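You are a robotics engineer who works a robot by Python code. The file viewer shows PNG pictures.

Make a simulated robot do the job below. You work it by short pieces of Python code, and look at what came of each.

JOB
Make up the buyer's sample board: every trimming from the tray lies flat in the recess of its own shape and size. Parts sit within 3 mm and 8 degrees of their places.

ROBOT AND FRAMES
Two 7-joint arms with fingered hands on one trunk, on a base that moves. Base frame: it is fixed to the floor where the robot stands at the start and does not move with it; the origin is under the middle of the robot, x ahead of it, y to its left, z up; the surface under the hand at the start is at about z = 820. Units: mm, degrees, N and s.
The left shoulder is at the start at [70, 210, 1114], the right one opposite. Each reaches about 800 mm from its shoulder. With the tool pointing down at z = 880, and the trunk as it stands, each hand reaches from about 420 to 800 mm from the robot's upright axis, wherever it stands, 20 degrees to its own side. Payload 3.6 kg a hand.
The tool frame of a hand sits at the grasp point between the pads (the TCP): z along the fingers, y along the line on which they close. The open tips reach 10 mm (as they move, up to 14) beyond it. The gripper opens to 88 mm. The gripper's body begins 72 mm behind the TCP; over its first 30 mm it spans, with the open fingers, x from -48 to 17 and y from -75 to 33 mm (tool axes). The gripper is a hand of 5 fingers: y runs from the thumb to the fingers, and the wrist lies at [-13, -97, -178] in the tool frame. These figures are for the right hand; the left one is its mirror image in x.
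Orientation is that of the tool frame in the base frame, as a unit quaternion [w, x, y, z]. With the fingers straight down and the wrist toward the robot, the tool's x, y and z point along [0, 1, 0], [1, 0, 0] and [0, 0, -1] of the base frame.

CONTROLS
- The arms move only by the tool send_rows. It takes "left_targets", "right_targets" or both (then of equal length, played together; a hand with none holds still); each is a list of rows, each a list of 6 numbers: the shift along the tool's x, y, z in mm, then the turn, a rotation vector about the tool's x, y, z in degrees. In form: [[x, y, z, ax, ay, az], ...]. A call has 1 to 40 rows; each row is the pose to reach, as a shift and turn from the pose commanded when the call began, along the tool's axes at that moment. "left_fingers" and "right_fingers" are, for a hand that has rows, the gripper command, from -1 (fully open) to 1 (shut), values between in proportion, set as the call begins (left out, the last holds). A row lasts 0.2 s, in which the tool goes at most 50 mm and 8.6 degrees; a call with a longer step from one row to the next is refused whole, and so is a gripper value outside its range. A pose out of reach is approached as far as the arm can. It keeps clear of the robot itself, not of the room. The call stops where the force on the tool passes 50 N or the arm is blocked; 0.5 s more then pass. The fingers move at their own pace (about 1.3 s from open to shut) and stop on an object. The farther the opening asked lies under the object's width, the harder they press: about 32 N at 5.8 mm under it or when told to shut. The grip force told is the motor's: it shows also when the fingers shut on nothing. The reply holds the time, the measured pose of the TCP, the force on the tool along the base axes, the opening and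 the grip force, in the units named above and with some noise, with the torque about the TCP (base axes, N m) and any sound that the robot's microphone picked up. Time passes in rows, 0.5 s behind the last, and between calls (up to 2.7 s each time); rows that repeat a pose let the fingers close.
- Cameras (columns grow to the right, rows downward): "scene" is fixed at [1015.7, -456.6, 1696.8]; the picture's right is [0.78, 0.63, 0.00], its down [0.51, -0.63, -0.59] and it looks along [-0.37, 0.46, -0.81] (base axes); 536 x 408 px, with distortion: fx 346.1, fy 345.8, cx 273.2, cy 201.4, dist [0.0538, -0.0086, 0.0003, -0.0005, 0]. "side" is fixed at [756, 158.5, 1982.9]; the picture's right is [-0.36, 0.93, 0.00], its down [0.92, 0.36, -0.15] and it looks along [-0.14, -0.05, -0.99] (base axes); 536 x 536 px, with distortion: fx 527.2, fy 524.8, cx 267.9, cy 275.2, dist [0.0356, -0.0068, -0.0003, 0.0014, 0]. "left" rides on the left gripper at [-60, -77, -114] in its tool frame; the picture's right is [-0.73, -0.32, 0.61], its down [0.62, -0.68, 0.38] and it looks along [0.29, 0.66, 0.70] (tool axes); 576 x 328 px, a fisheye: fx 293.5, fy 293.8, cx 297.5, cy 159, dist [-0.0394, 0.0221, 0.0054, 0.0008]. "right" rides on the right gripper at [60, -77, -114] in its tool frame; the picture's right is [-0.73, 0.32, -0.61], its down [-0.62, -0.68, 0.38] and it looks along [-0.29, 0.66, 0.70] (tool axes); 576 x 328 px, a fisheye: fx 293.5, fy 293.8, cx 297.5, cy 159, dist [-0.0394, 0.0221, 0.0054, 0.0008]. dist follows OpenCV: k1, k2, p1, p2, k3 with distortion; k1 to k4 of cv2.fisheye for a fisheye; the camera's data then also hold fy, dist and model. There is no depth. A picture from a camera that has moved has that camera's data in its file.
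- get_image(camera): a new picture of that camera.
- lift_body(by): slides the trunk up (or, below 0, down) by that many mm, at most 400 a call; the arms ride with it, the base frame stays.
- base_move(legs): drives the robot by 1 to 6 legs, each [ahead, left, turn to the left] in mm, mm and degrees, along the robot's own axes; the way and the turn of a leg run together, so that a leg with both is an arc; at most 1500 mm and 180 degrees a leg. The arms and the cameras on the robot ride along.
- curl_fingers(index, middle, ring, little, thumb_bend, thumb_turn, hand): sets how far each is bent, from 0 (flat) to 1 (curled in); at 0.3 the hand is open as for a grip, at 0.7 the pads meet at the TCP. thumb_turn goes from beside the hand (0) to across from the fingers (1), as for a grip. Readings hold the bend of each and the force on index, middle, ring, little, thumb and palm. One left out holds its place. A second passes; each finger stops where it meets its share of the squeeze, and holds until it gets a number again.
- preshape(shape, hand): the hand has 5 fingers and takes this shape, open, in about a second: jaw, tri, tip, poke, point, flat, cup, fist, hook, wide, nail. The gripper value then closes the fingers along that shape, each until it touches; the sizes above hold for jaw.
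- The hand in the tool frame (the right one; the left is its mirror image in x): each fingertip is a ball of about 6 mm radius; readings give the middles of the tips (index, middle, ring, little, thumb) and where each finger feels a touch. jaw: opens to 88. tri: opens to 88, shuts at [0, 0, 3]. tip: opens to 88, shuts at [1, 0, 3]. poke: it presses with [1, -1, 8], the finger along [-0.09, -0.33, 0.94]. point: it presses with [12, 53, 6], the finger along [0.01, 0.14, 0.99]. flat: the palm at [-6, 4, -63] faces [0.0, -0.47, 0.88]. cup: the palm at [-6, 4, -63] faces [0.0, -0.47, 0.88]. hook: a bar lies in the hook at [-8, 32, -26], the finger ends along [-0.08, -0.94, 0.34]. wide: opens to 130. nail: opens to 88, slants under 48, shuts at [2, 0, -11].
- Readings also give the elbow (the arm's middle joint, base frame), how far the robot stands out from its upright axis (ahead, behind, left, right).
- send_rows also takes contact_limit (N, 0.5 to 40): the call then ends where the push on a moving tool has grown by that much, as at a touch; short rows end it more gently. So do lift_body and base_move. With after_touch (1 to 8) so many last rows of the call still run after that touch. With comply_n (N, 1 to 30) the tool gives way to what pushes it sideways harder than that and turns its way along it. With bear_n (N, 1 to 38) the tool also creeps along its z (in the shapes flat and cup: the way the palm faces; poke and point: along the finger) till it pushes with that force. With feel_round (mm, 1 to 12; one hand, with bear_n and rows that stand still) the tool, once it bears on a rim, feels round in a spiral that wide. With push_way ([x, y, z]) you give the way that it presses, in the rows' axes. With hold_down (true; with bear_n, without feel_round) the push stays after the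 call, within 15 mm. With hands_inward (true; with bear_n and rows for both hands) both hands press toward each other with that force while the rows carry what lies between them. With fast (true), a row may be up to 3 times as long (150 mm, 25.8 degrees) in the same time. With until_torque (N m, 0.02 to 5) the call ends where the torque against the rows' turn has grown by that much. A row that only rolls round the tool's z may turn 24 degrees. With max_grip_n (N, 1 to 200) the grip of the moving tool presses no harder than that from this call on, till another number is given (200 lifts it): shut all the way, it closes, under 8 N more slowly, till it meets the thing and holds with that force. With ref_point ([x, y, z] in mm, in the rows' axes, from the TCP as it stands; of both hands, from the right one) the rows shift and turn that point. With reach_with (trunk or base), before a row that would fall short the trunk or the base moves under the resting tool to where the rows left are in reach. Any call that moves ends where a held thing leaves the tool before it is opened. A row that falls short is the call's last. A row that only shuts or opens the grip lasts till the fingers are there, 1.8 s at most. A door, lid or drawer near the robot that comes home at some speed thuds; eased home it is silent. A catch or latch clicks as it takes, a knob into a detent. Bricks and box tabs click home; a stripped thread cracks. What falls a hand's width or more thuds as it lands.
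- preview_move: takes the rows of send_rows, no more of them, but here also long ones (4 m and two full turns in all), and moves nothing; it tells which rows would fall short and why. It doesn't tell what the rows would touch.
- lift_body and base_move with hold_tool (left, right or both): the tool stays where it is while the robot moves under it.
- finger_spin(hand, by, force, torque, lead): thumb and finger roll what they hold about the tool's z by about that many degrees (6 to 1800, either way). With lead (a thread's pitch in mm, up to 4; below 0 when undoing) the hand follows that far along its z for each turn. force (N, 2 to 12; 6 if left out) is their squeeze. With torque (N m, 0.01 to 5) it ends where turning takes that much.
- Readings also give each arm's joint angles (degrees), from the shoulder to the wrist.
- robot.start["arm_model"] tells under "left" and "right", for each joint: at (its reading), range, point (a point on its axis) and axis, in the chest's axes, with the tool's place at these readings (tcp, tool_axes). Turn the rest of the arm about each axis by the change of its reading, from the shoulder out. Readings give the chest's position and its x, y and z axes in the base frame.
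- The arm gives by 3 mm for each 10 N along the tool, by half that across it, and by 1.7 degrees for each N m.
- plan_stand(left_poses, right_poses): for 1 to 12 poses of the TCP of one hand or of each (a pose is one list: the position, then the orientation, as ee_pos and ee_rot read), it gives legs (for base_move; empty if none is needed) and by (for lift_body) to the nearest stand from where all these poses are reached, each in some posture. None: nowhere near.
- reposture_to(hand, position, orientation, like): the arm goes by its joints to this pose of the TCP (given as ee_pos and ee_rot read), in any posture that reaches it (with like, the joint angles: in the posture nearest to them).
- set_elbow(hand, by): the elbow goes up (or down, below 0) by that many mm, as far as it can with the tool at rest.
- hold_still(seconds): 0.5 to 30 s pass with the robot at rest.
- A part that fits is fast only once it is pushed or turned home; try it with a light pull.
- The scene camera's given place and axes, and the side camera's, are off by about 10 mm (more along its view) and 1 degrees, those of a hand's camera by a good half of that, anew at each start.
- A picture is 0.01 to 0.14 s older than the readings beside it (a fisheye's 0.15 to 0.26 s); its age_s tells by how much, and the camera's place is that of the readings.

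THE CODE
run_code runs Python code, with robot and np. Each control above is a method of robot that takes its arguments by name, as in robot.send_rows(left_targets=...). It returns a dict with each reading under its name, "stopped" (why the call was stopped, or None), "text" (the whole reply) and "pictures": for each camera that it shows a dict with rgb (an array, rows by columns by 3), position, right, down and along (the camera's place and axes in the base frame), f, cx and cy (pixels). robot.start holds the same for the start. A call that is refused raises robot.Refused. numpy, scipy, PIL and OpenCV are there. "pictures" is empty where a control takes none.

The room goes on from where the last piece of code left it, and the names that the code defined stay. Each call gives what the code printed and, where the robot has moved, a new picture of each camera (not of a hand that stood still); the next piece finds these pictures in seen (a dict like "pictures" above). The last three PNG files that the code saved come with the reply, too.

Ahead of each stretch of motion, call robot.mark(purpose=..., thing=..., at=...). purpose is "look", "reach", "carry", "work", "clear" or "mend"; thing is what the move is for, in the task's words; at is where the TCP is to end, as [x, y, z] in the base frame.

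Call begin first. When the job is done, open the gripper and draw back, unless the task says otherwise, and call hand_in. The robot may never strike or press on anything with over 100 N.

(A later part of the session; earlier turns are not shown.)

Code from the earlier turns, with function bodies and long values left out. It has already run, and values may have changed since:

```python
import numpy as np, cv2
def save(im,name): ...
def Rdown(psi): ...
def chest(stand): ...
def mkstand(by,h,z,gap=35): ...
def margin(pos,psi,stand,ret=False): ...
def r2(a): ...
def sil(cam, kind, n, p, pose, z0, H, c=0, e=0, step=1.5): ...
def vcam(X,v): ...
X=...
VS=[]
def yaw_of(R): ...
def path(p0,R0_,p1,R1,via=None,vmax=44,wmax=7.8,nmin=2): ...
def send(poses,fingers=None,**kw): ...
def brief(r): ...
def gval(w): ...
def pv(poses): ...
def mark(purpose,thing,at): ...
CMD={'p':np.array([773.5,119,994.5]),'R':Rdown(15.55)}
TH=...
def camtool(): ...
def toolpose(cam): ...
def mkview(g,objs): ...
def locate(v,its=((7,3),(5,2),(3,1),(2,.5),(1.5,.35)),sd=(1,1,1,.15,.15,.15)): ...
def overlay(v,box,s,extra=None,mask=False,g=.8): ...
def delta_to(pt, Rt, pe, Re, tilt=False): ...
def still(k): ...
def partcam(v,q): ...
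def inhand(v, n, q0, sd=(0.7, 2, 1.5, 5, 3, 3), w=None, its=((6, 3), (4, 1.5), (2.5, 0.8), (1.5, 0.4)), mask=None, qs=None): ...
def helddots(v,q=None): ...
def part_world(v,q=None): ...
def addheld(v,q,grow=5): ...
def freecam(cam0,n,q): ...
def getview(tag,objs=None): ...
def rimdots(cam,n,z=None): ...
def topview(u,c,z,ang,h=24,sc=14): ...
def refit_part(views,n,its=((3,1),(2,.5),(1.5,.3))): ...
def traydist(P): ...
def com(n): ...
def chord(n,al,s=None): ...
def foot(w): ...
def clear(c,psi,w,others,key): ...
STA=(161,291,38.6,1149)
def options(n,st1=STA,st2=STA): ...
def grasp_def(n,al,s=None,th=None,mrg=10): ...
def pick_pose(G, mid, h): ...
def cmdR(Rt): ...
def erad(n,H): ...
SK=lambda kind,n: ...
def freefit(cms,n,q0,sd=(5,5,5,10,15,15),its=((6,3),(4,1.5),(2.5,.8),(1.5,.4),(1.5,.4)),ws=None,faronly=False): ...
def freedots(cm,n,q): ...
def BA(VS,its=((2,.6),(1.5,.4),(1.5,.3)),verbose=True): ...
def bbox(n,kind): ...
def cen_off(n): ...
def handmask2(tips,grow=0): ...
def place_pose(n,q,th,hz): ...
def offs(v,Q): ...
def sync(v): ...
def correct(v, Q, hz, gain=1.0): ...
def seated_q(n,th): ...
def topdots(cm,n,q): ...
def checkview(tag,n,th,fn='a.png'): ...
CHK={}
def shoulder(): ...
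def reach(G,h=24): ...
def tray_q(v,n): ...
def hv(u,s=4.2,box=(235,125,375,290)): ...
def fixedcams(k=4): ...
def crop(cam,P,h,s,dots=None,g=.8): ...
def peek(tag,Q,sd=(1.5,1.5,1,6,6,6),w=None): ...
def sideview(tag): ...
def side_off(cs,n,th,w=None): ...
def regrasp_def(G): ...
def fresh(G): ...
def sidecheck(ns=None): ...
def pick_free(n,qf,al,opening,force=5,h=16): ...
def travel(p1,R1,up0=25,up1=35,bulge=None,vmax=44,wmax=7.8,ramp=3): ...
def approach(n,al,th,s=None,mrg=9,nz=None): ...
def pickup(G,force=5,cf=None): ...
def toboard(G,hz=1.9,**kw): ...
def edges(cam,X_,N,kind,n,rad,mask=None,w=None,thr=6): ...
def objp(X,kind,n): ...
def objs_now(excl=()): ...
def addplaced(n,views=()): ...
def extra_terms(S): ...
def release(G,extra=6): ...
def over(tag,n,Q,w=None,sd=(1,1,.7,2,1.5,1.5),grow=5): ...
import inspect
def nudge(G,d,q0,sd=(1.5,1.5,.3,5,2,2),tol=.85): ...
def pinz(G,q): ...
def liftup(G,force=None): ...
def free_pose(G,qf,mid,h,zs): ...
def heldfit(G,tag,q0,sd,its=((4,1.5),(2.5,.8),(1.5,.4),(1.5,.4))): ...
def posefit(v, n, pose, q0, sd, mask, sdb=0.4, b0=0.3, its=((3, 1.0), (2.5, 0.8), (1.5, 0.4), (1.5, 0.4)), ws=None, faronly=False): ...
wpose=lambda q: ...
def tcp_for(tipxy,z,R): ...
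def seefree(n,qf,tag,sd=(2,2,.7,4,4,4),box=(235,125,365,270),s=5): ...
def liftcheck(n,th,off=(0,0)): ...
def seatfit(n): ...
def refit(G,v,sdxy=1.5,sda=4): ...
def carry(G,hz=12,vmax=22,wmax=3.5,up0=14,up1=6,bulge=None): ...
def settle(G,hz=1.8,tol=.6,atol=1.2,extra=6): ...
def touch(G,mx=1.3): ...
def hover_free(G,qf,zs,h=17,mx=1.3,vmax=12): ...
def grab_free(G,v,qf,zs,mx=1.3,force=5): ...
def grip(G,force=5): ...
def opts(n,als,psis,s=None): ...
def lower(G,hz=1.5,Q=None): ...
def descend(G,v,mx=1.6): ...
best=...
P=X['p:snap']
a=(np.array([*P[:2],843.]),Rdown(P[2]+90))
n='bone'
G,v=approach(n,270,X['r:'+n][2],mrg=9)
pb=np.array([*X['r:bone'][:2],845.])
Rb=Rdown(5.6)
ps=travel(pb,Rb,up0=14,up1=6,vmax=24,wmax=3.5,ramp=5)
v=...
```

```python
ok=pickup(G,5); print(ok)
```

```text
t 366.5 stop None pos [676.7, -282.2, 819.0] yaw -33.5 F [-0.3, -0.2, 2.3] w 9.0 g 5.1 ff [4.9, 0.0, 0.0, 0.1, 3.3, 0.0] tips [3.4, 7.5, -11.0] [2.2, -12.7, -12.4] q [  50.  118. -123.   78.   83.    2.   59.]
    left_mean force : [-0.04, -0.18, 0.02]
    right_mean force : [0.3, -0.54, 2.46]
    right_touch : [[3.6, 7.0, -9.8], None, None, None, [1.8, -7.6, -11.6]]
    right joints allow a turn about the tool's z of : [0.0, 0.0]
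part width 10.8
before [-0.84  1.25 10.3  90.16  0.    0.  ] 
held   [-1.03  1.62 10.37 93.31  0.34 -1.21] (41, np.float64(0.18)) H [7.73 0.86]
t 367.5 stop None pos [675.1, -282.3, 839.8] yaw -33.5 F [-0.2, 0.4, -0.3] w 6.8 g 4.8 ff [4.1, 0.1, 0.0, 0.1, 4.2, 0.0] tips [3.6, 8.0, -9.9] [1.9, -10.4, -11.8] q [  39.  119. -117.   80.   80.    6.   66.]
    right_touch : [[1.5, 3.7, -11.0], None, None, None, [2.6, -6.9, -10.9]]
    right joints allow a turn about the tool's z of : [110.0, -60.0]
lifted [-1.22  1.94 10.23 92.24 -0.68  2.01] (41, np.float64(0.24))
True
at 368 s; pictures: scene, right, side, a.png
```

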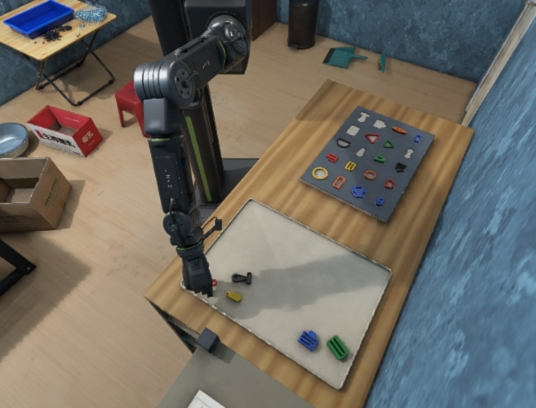

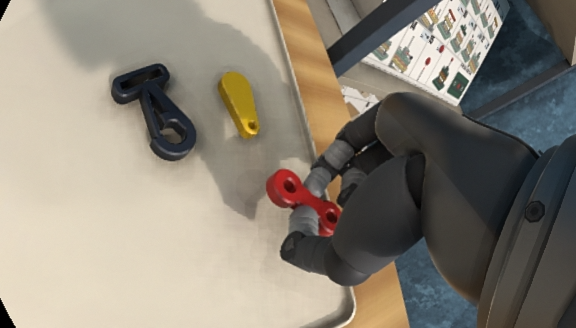

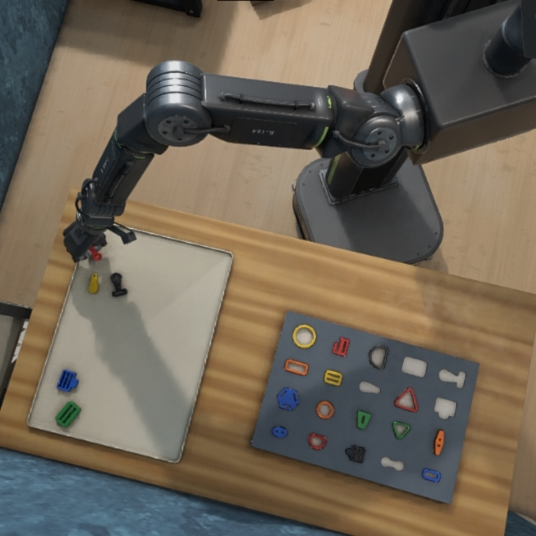

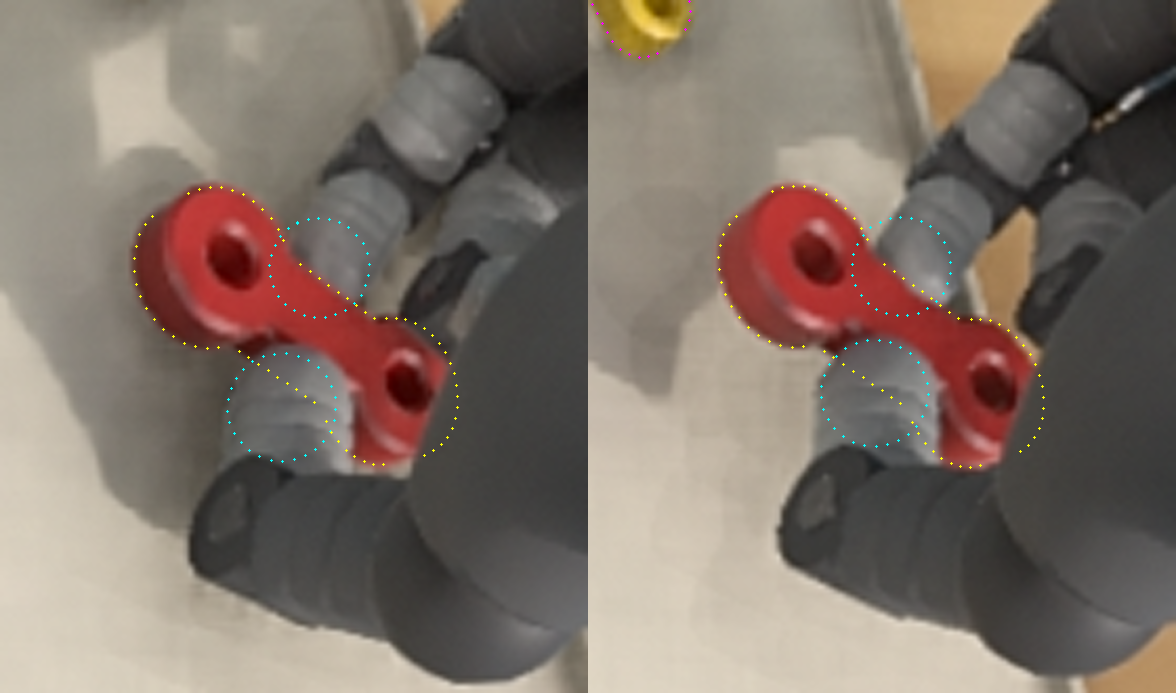

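```python
v=toboard(G,hz=2.5,vmax=24,up0=14,up1=8)
```

```text
t 375.8 stop None pos [864.9, 465.9, 844.2] yaw 3.2 F [-0.3, 0.2, -0.7] w 7.4 g 5.1 ff [4.3, 0.1, 0.0, 0.1, 4.3, 0.0] tips [3.0, 8.0, -11.1] [1.7, -11.9, -12.2] q [  81.   40. -100.   73.   48.  -64.   84.]
    right_touch : [[1.9, 4.4, -10.3], None, None, None, [2.5, -7.8, -10.7]]
    right joints allow a turn about the tool's z of : [60.0, -100.0]
rows 38 took 7.8
loc (154, np.float64(0.34)) inhand [-1.47  2.43 10.25 91.4  -0.01  0.95] (44, np.float64(0.16)) offset (x,y,height,turn) [-0.61  0.34 11.5  -0.94]
  refit (array([-1.47,  2.28, 10.21, 90.91, -0.41,  1.39]), np.float64(0.08), 44, np.float64(0.11)) offset [-0.56  0.21 11.42 -1.45]
t 376.7 stop None pos [864.6, 465.4, 836.0] yaw 4.8 F [0.4, 0.7, -0.4] w 7.4 g 5.0 ff [4.4, 0.0, 0.1, 0.0, 4.3, 0.0] tips [3.0, 8.0, -11.1] [1.7, -11.9, -12.2] q [  80.   40. -100.   72.   48.  -62.   83.]
    left_mean force : [0.11, 0.16, 0.22]
    right_mean force : [0.04, 0.06, 0.01]
    right_touch : [[0.9, 3.6, -10.9], None, None, None, [1.4, -7.6, -10.8]]
    right joints allow a turn about the tool's z of : [60.0, -50.0]
loc (148, np.float64(0.24)) inhand [-1.47  2.37 10.25 91.05 -0.28  1.18] (44, np.float64(0.18)) offset (x,y,height,turn) [ 0.55 -0.97  3.3   0.3 ]
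  refit (array([-1.37,  2.21, 10.22, 90.91, -0.71,  1.49]), np.float64(0.08), 44, np.float64(0.13)) offset [ 0.67 -1.12  3.27  0.17]
at 377 s; pictures: scene, right, side, a.png
```

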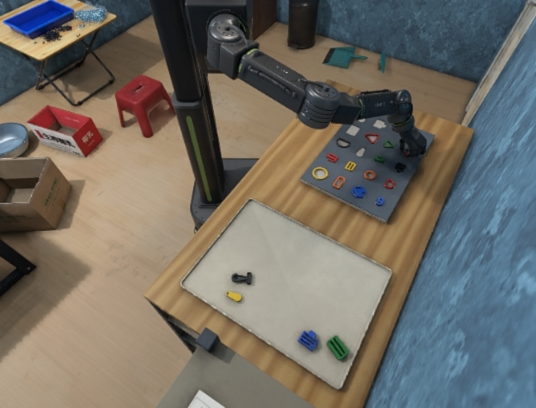

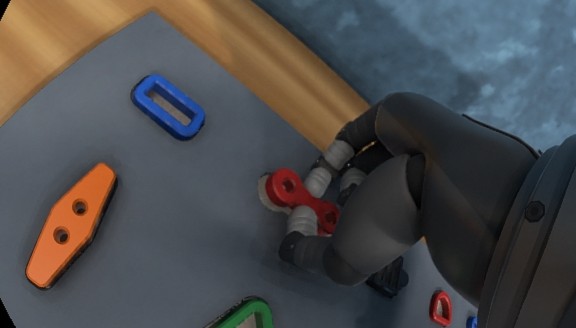

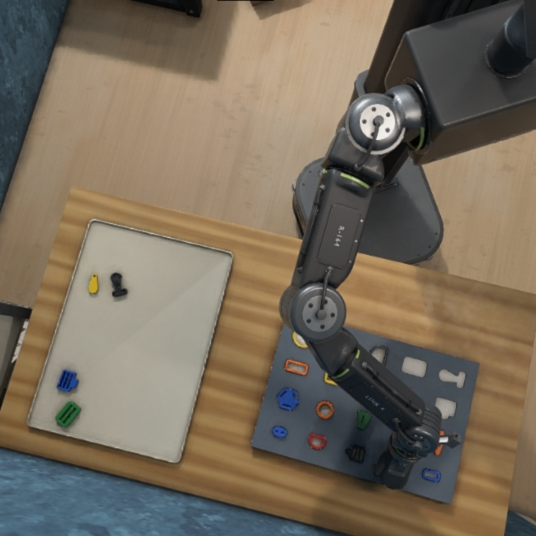

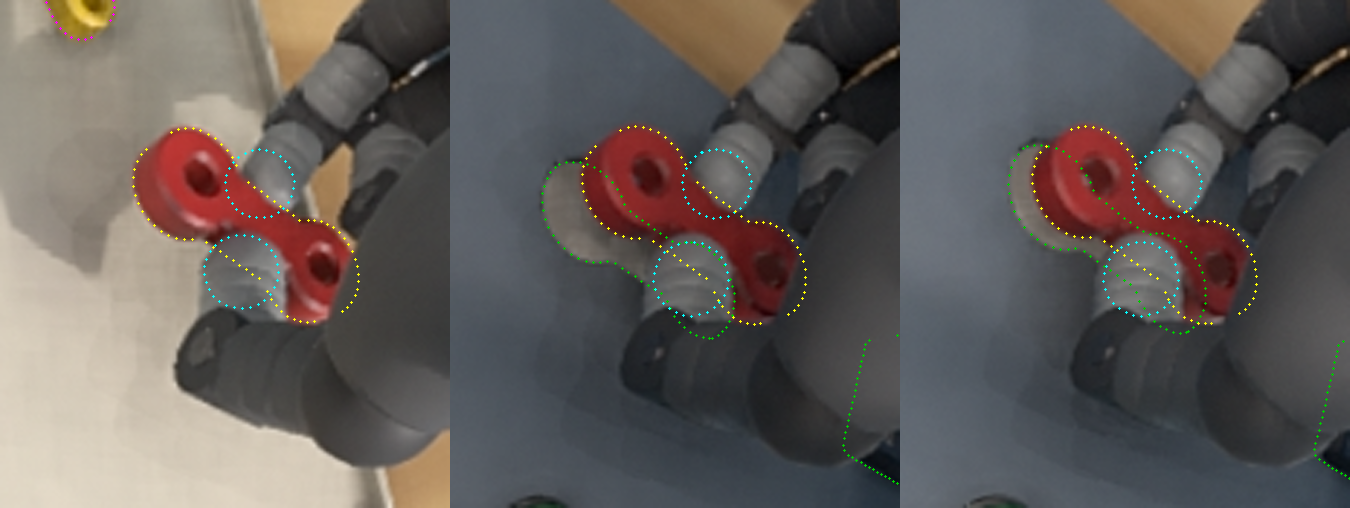

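```python
G['Q'][2]=9.9; refit(G,G['vp'],1,2); v=settle(G,hz=1.9)
```

```text
refit (array([-1.17,  2.09,  9.89, 90.81, -0.67,  1.49]), np.float64(0.11), 44, np.float64(0.11)) offset [ 0.87 -1.23  2.94  0.06]
t 377.4 stop None pos [865.2, 467.2, 833.8] yaw 4.8 F [-0.2, -0.6, -0.4] w 7.4 g 4.5 ff [4.4, 0.1, 0.0, 0.1, 4.2, 0.0] tips [3.0, 8.0, -11.1] [1.7, -11.9, -12.2] q [  80.   40. -100.   72.   48.  -62.   83.]
    left_mean force : [0.06, -0.27, -0.2]
    right_mean force : [0.1, 0.18, 0.0]
    right_touch : [[2.6, 4.0, -11.2], None, None, None, [1.9, -8.0, -11.6]]
    right joints allow a turn about the tool's z of : [60.0, -50.0]
loc (134, np.float64(0.25)) inhand [-1.22  2.27  9.93 90.92 -0.51  1.15] (44, np.float64(0.19)) offset (x,y,height,turn) [-0.28 -0.2   2.13  0.23]
  refit (array([-1.22,  2.15,  9.89, 90.8 , -0.41,  1.37]), np.float64(0.09), 44, np.float64(0.11)) offset [-0.27 -0.32  2.09  0.11]
t 379.7 stop None pos [863.8, 466.6, 857.5] yaw 4.8 F [0.2, 0.4, 0.5] w 17.8 g 0.1 ff [0.0, 0.0, 0.1, 0.1, 0.0, 0.0] tips [2.1, 14.7, -11.1] [2.0, -15.9, -11.3] q [ 82.  41. -99.  75.  49. -64.  82.]
    right joints allow a turn about the tool's z of : [60.0, -100.0]
if seated: offset [-0.7  -0.31] turn -0.9 (30, np.float64(0.13)) loc (140, np.float64(0.37)) (on the rim it would seem shifted by [ 1.65 -1.02] )
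6-dof off [-0.05 -0.63 -0.37  0.38  0.37  3.51] (np.float64(-0.06), 67, np.float64(0.33)) | top edges only [-1.12 -0.17  0.29 -1.87 -1.37 -0.23] (np.float64(0.32), 29, np.float64(0.13))
at 380 s; pictures: scene, right, side, a.png
```

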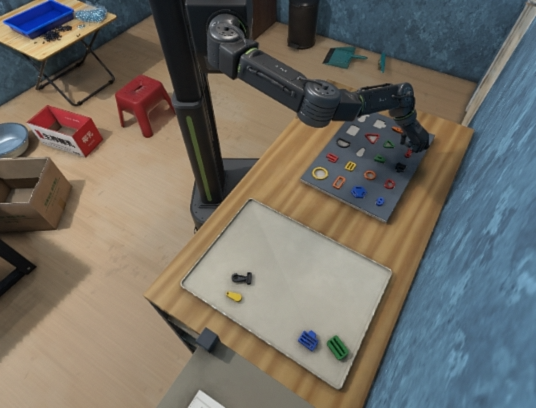

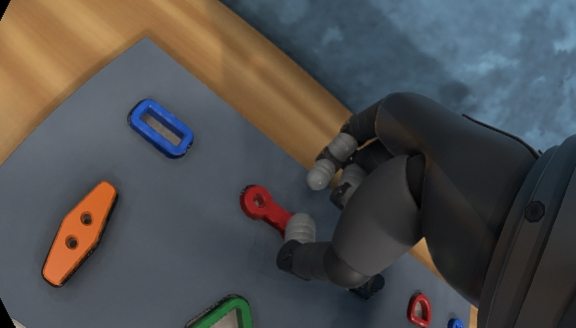

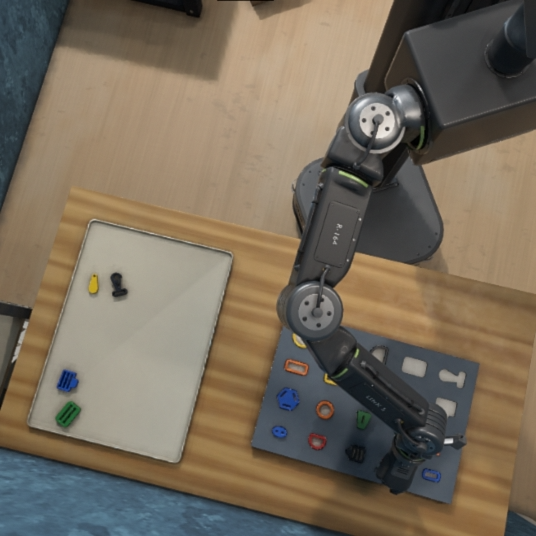

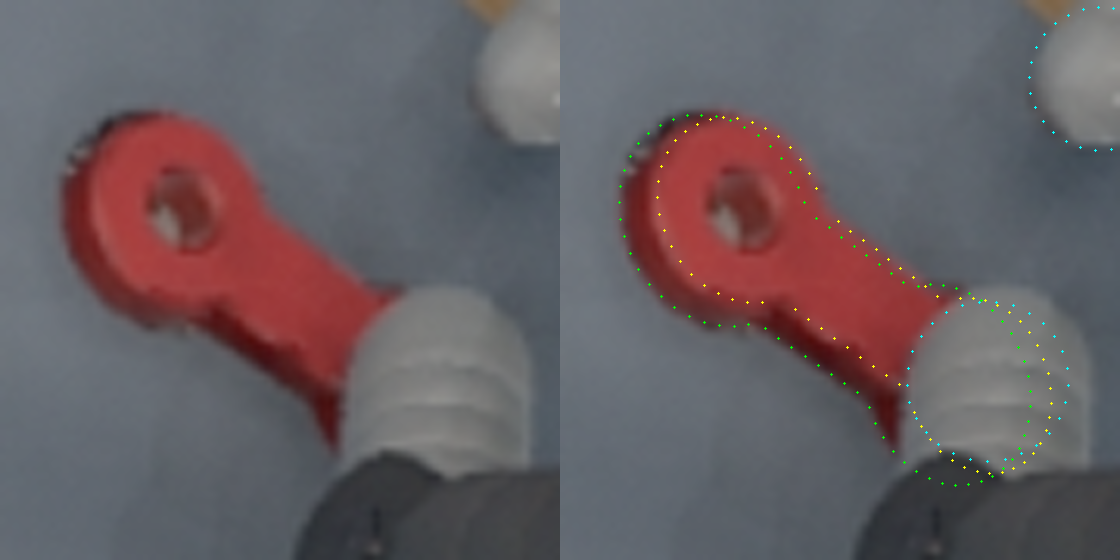

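```python
n='snap'
G,v=approach(n,90,X['r:'+n][2],s=(-2.8,0),mrg=9)
if v is not None: save(G['im'],'a.png')
```

```text
w 13.8 psi -54 -> 6 tray [] board []
t 384.7 stop None pos [725.4, -205.1, 848.4] yaw -53.5 F [-0.3, 0.6, 1.0] w 22.8 g 0.1 ff [0.0, 0.0, 0.0, 0.0, 0.1, 0.1] tips [1.7, 17.8, -10.4] [2.5, -17.6, -10.8] q [  82.  124. -112.   93.   49.  -49.   86.]
    right joints allow a turn about the tool's z of : [70.0, -30.0]
loc (88, np.float64(0.34)) [ 0.23 -0.76  0.03 -0.01  0.02  0.02] hand off by [0.43 0.69 2.83]
H [8.09 0.73] w 13.8
at 385 s; pictures: scene, right, side, a.png
```

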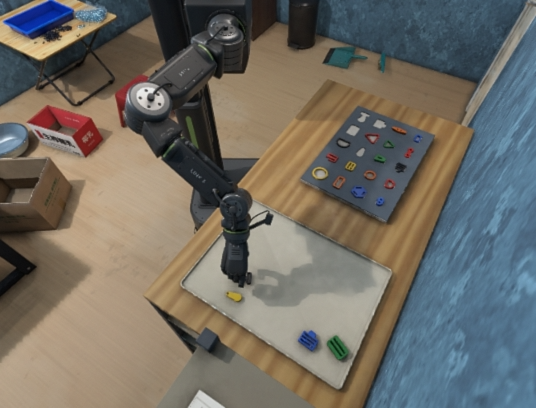

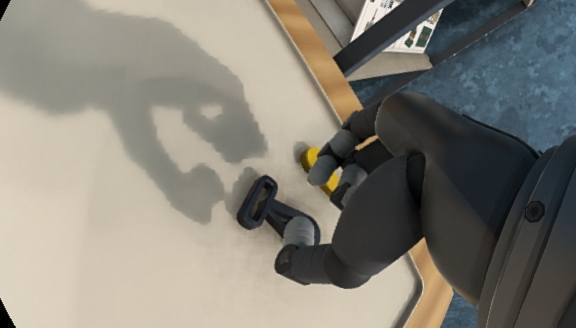

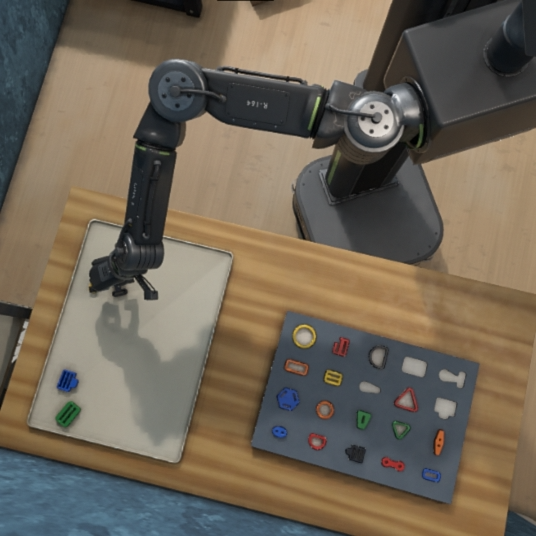

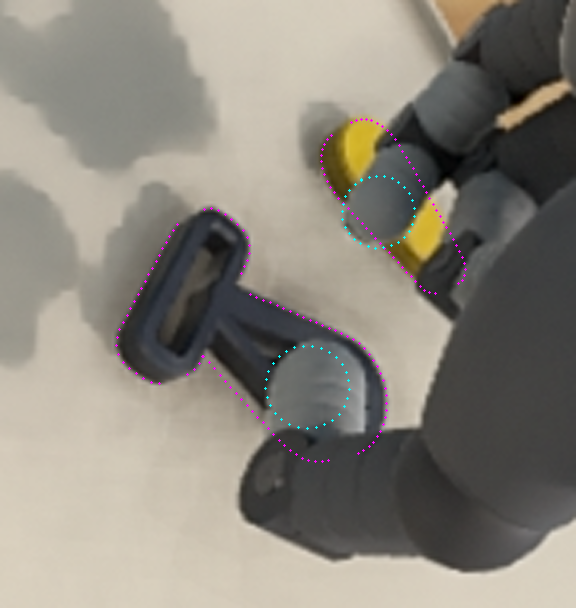

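```python
ims=[]; Pw=np.array([*X['p:snap'][:2],828.])
for u in [x for x in VS if x.get('tag','').startswith(('bone_t','bone_h','ringS_t'))][-2:]+[G['vh']]:
    cm=vcam(X,u); qf=np.array([*X['p:snap'][:2],X['zt'][0]+X['h:snap'][0]/2,X['p:snap'][2],0,0]); print(u.get('tag'),cm.p-Pw)
    ims.append(np.vstack([crop(cm,Pw,55,4.5,g=.42),crop(cm,Pw,55,4.5,np.vstack([freedots(cm,'snap',qf),topdots(cm,'snap',qf)]),g=.42)]))
save(np.hstack(ims),'a.png'); print(X['t:snap'],X['s:snap'])
```

```text
bone_h170 [-84.07  22.45 134.45]
bone_t171 [-81.16  21.73 107.08]
snap_h178 [  4.02 104.21 134.83]
[-10.74  17.07   5.79   5.48  28.65  12.58] [-10.41  16.23   5.73   5.48  28.66  11.81]
at 385 s; pictures: a.png
```

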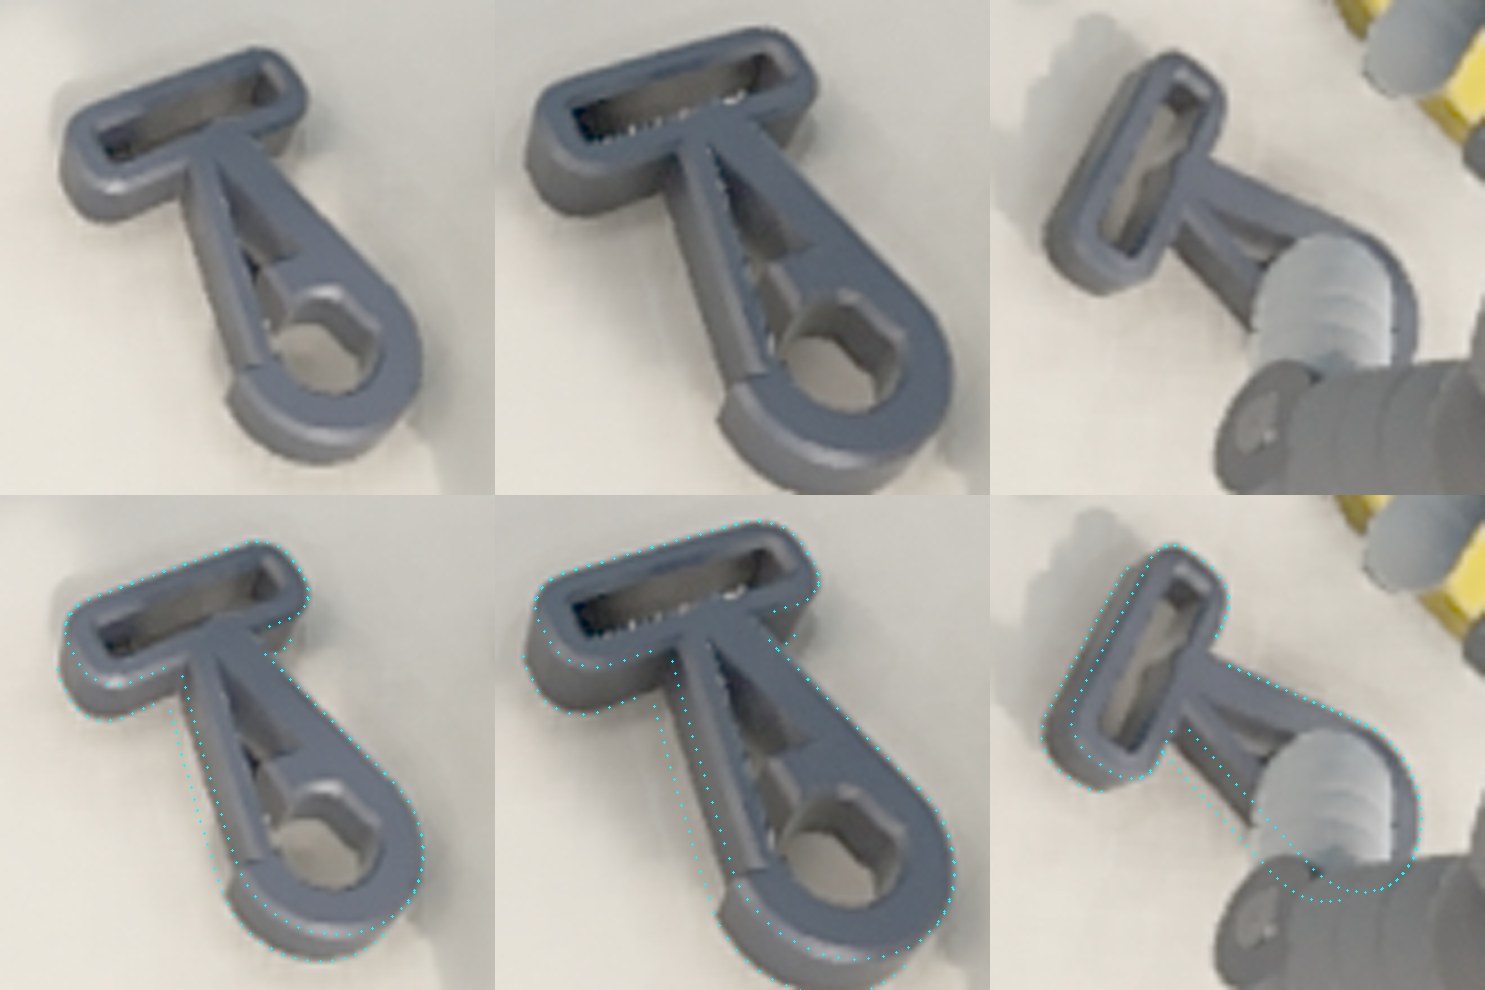

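```python
if '_sil0' not in globals(): _sil0=sil
def sil(cam,kind,n,p,pose,z0,H,c=0,e=0,step=1.5):
    out=_sil0(cam,kind,n,p,pose,z0,H,c,e,step)
    if n!='snap': return out
    L=(out[0][:,:2]-np.array(pose[:2]))@r2(pose[2]); keep=~((L[:,1]<0)&(L[:,1]>-13)&(L[:,0]>-11)&(L[:,0]<16))
    return tuple(a[keep] if isinstance(a,np.ndarray) and len(a)==len(keep) else a for a in out)
print(X['p:snap'],X['r:snap'],X['s:snap'],X['t:snap'])
BA(VS,its=((2.5,.6),(1.5,.35)),verbose=False); regrasp_def(G)
print(X['p:snap'],X['r:snap'],X['s:snap'],X['t:snap'],X['h:snap'],G['cc'],G['w'])
v=G['vh']; u=[x for x in VS if x.get('tag','').startswith('triL_r') or x.get('tag','').startswith('triS_ph')]
save(np.hstack([overlay(v,(220,150,340,270),5,g=.45)]+[overlay(CHK['triL'],(25,175,165,315),600/140,g=.6)]),'a.png')
```

```text
[ 723.64 -208.95 -143.55] [653.16 528.84 -84.46] [-10.41  16.23   5.73   5.48  28.66  11.81] [-10.74  17.07   5.79   5.48  28.65  12.58]
[ 723.65 -208.83 -143.6 ] [652.56 528.72 -84.68] [-10.52  16.73   5.78   6.08  28.78  12.46] [-10.61  17.15   5.87   6.05  28.78  12.67] [8.09 0.8 ] [-2.8  0. ] 15.000000000000213
at 385 s; pictures: a.png
```

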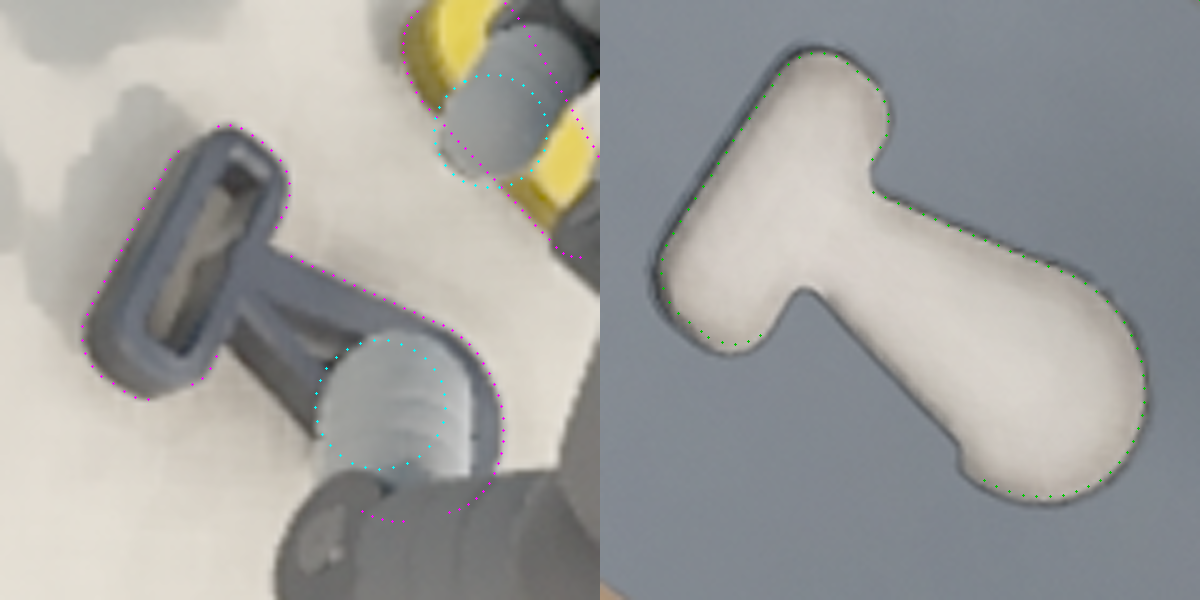

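```python
G['cc']=np.array([-2.8,1.0]); G['w']=13.0
v=touch(G,2.0)
```

```text
t 386.8 stop None pos [725.8, -207.0, 820.1] yaw -53.6 F [0.0, -0.1, 1.2] w 23.0 g 0.0 ff [0.8, 0.0, 0.0, 0.0, 0.2, 0.0] tips [1.7, 17.8, -10.4] [2.5, -17.6, -10.8] q [  84.  121. -119.   90.   47.  -46.   89.]
    left_mean force : [0.19, -0.29, -0.29]
    right_mean force : [0.12, 0.0, 0.28]
    right_touch : [[4.8, 14.9, -5.6], None, None, None, None]
    right joints allow a turn about the tool's z of : [70.0, -30.0]
loc (38, np.float64(0.2)) hand off by (ahead,left,z) [-0.52  1.83 -5.7 ] yaw 0.0
at 387 s; pictures: scene, right, side, a.png
```

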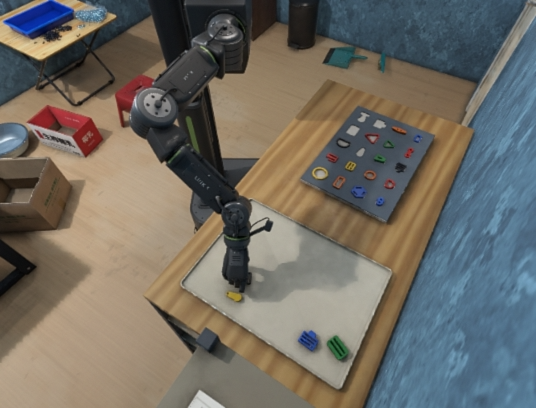

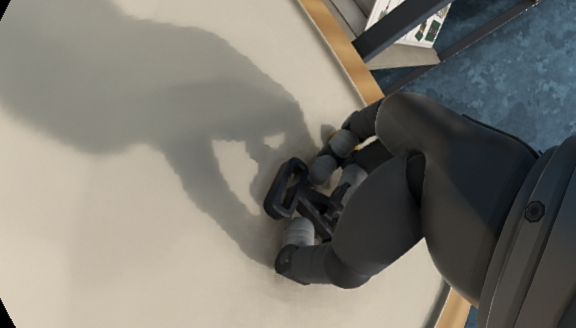

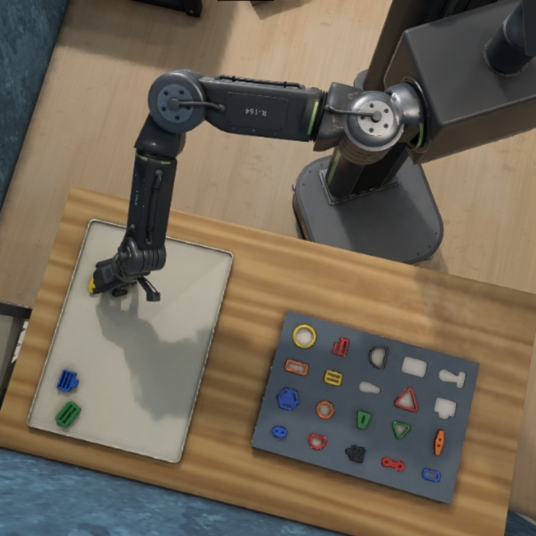

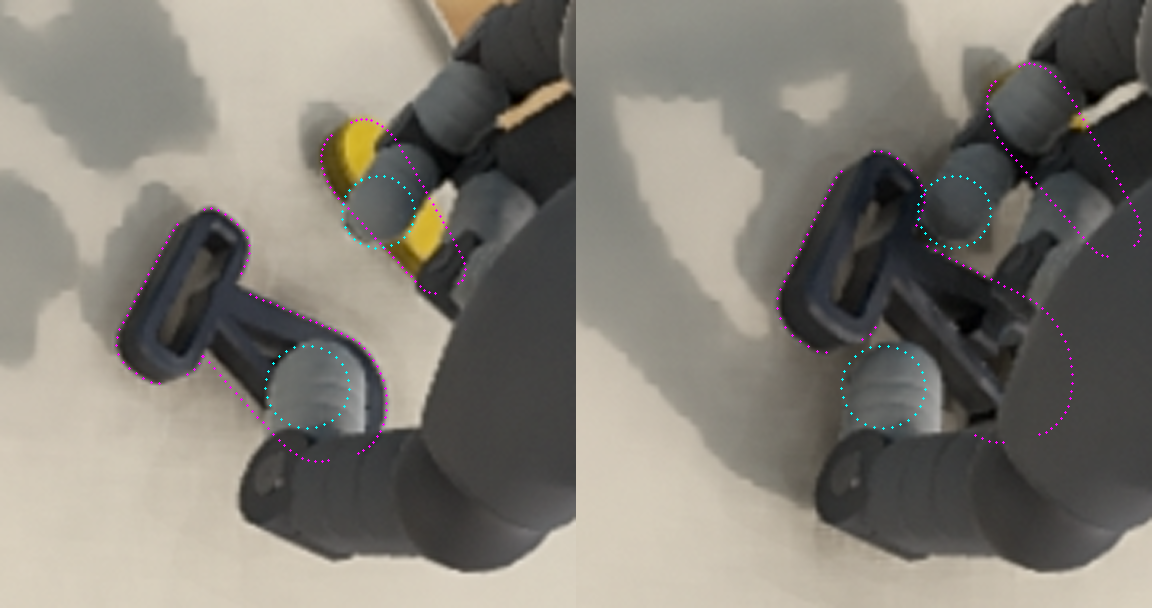

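```python
ok=pickup(G,5); print(ok); save(np.hstack([overlay(u,(235,125,375,290),4.2,extra=[(helddots(u),(255,255,0))],g=.5) for u in (G['vc'],G['vl'])]),'a.png')
```

```text
t 388.5 stop None pos [726.0, -207.7, 819.1] yaw -53.6 F [0.3, -0.5, 2.2] w 9.7 g 4.8 ff [4.9, 0.1, 0.0, 0.0, 3.8, 0.1] tips [3.9, 10.4, -11.0] [1.7, -13.0, -11.5] q [  84.  122. -119.   90.   47.  -46.   90.]
    left_mean force : [0.02, 0.07, 0.1]
    right_mean force : [0.39, -0.31, 2.24]
    right_touch : [[2.2, 6.3, -7.5], None, None, None, [0.8, -7.8, -10.6]]
    right joints allow a turn about the tool's z of : [70.0, -30.0]
part width 13.0
before [  0.55  -1.13  10.88 -90.     0.     0.  ] 
held   [ -2.32  -2.17  10.79 -89.07   0.77   3.43] (53, np.float64(0.11)) H [8.08 0.83]
t 389.5 stop None pos [725.6, -207.5, 839.4] yaw -53.6 F [-0.8, -0.5, 0.4] w 9.3 g 2.5 ff [2.5, 0.1, 0.0, 0.1, 3.2, 0.1] tips [2.9, 9.0, -10.0] [1.7, -13.0, -11.5] q [  82.  123. -114.   92.   49.  -48.   87.]
    right_touch : [[0.6, 4.8, -8.3], None, None, None, [1.5, -7.9, -11.9]]
    right joints allow a turn about the tool's z of : [70.0, -30.0]
lifted [ -2.49  -2.6   10.75 -90.31  -0.11   6.36] (52, np.float64(0.18))
True
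at 390 s; pictures: scene, right, side, a.png
```

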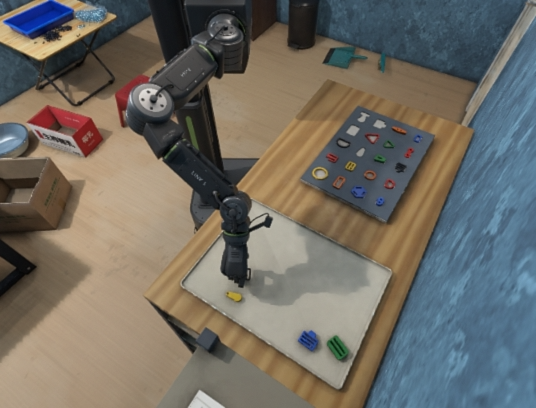

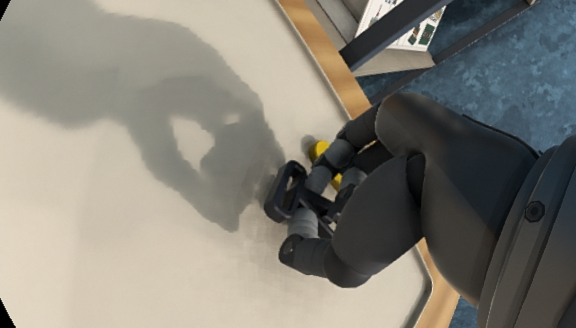

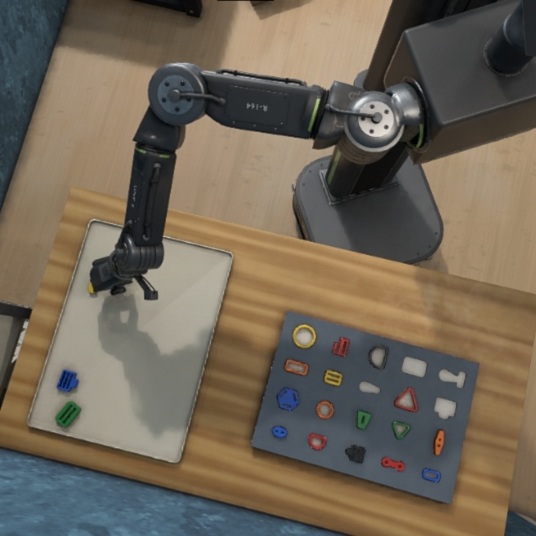

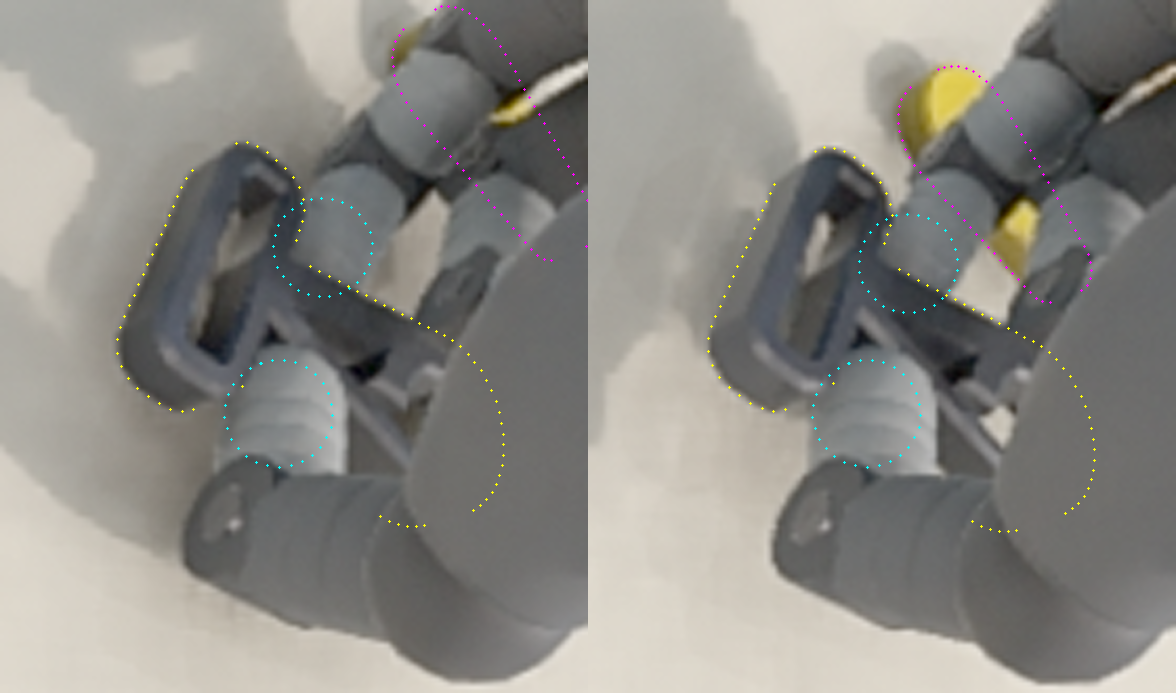

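```python
r=send(still(3)); brief(r)
q0=G['vl']['q'].copy(); q0[2]=10.3; q0[4:]=[0,2.5]
v=heldfit(G,'_l2',q0,(1.5,1.5,.15,3,1.5,1.5),its=((2.5,.8),(1.5,.4),(1.5,.4)))
for u in (G['vc'],G['vl'],v):
    a=posefit(u,n,lambda q:part_world(u,q),q0,(1.5,1.5,.15,3,2,2),u['hmask'],b0=0,its=((2.5,.8),(1.5,.4),(1.5,.4))); print(a[:4])
v['q']=a[0]
save(np.hstack([overlay(u,(235,125,375,290),4.2,extra=[(helddots(u),(255,255,0))],g=.5) for u in (G['vl'],v)]),'a.png')
```

```text
t 390.2 stop None pos [725.6, -207.5, 839.3] yaw -53.6 F [0.0, -0.2, -0.9] w 9.3 g 2.7 ff [2.5, 0.0, 0.1, 0.1, 3.1, 0.0] tips [2.9, 9.0, -10.0] [1.7, -13.0, -11.5] q [  82.  123. -114.   92.   49.  -48.   87.]
    left_mean force : [0.24, 0.05, 0.07]
    right_mean force : [-0.05, 0.29, -0.32]
    right_touch : [[1.9, 5.1, -8.9], None, None, None, [0.8, -7.7, -11.3]]
    right joints allow a turn about the tool's z of : [70.0, -30.0]
_l2 (14, np.float64(0.17)) [ -2.07  -2.82  10.28 -90.    -0.19   5.31] (51, np.float64(0.27)) tcp [ 725.2  -207.81  838.86]
(array([ -2.02,  -2.33,  10.3 , -88.95,   1.09,   3.23]), np.float64(-0.09), 53, np.float64(0.11))
(array([ -2.14,  -2.74,  10.29, -90.12,  -0.07,   5.78]), np.float64(-0.17), 51, np.float64(0.18))
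(array([ -2.14,  -2.77,  10.29, -90.08,  -0.04,   5.86]), np.float64(-0.14), 51, np.float64(0.15))
at 390 s; pictures: scene, side, a.png
```

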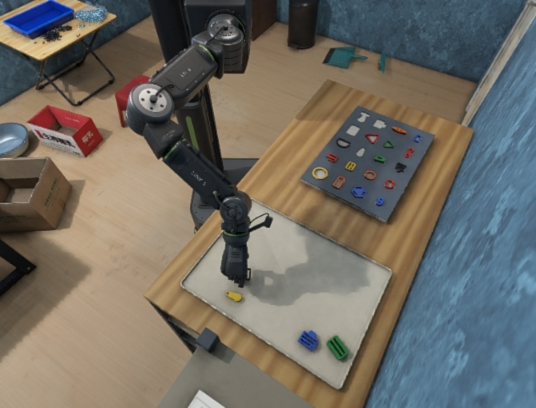

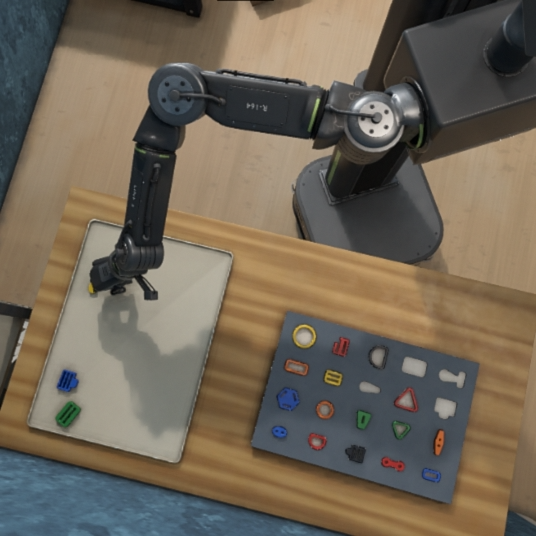

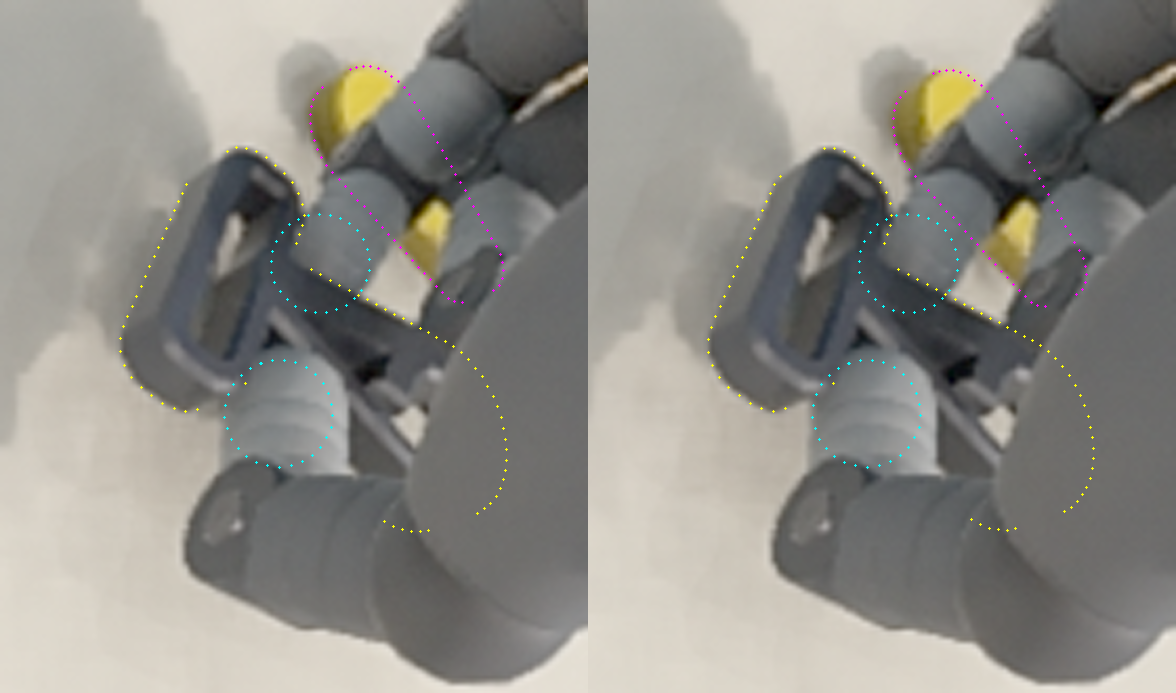

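```python
G['vl']=v; G['Q']=v['q'].copy(); G['Q'][5]-=3.2
mark('carry',TH[n],CMD['p']+[0,0,8]); r=send([(CMD['p']+[0,0,z],CMD['R']) for z in (3,6,8,8)],1.0,max_grip_n=5.5); brief(r)
v=heldfit(G,'_l3',v['q'],(1.5,1.5,.15,3,1.5,1.5),its=((2.5,.8),(1.5,.4),(1.5,.4)))
a=posefit(v,n,lambda q:part_world(v,q),q0,(1.5,1.5,.15,3,2,2),v['hmask'],b0=0,its=((2.5,.8),(1.5,.4),(1.5,.4))); print(a[:4]); v['q']=a[0]
save(np.hstack([overlay(u,(235,125,375,290),4.2,extra=[(helddots(u),(255,255,0))],g=.5) for u in (G['vl'],v)]),'a.png')
```

```text
t 391.1 stop None pos [726.4, -206.9, 847.5] yaw -53.6 F [-0.2, -0.2, -0.1] w 9.3 g 2.7 ff [2.6, 0.0, 0.0, 0.0, 3.1, 0.0] tips [2.9, 9.0, -10.0] [1.7, -13.0, -11.5] q [  82.  124. -113.   93.   50.  -48.   86.]
    right_touch : [[0.9, 5.4, -9.4], None, None, None, [0.8, -7.9, -10.9]]
    right joints allow a turn about the tool's z of : [70.0, -30.0]
_l3 (10, np.float64(0.13)) [ -2.18  -2.82  10.3  -90.25   0.03   5.98] (52, np.float64(0.15)) tcp [ 725.35 -207.85  845.37]
(array([ -2.13,  -2.81,  10.29, -90.13,  -0.06,   5.69]), np.float64(-0.15), 51, np.float64(0.16))
at 391 s; pictures: scene, right, side, a.png
```

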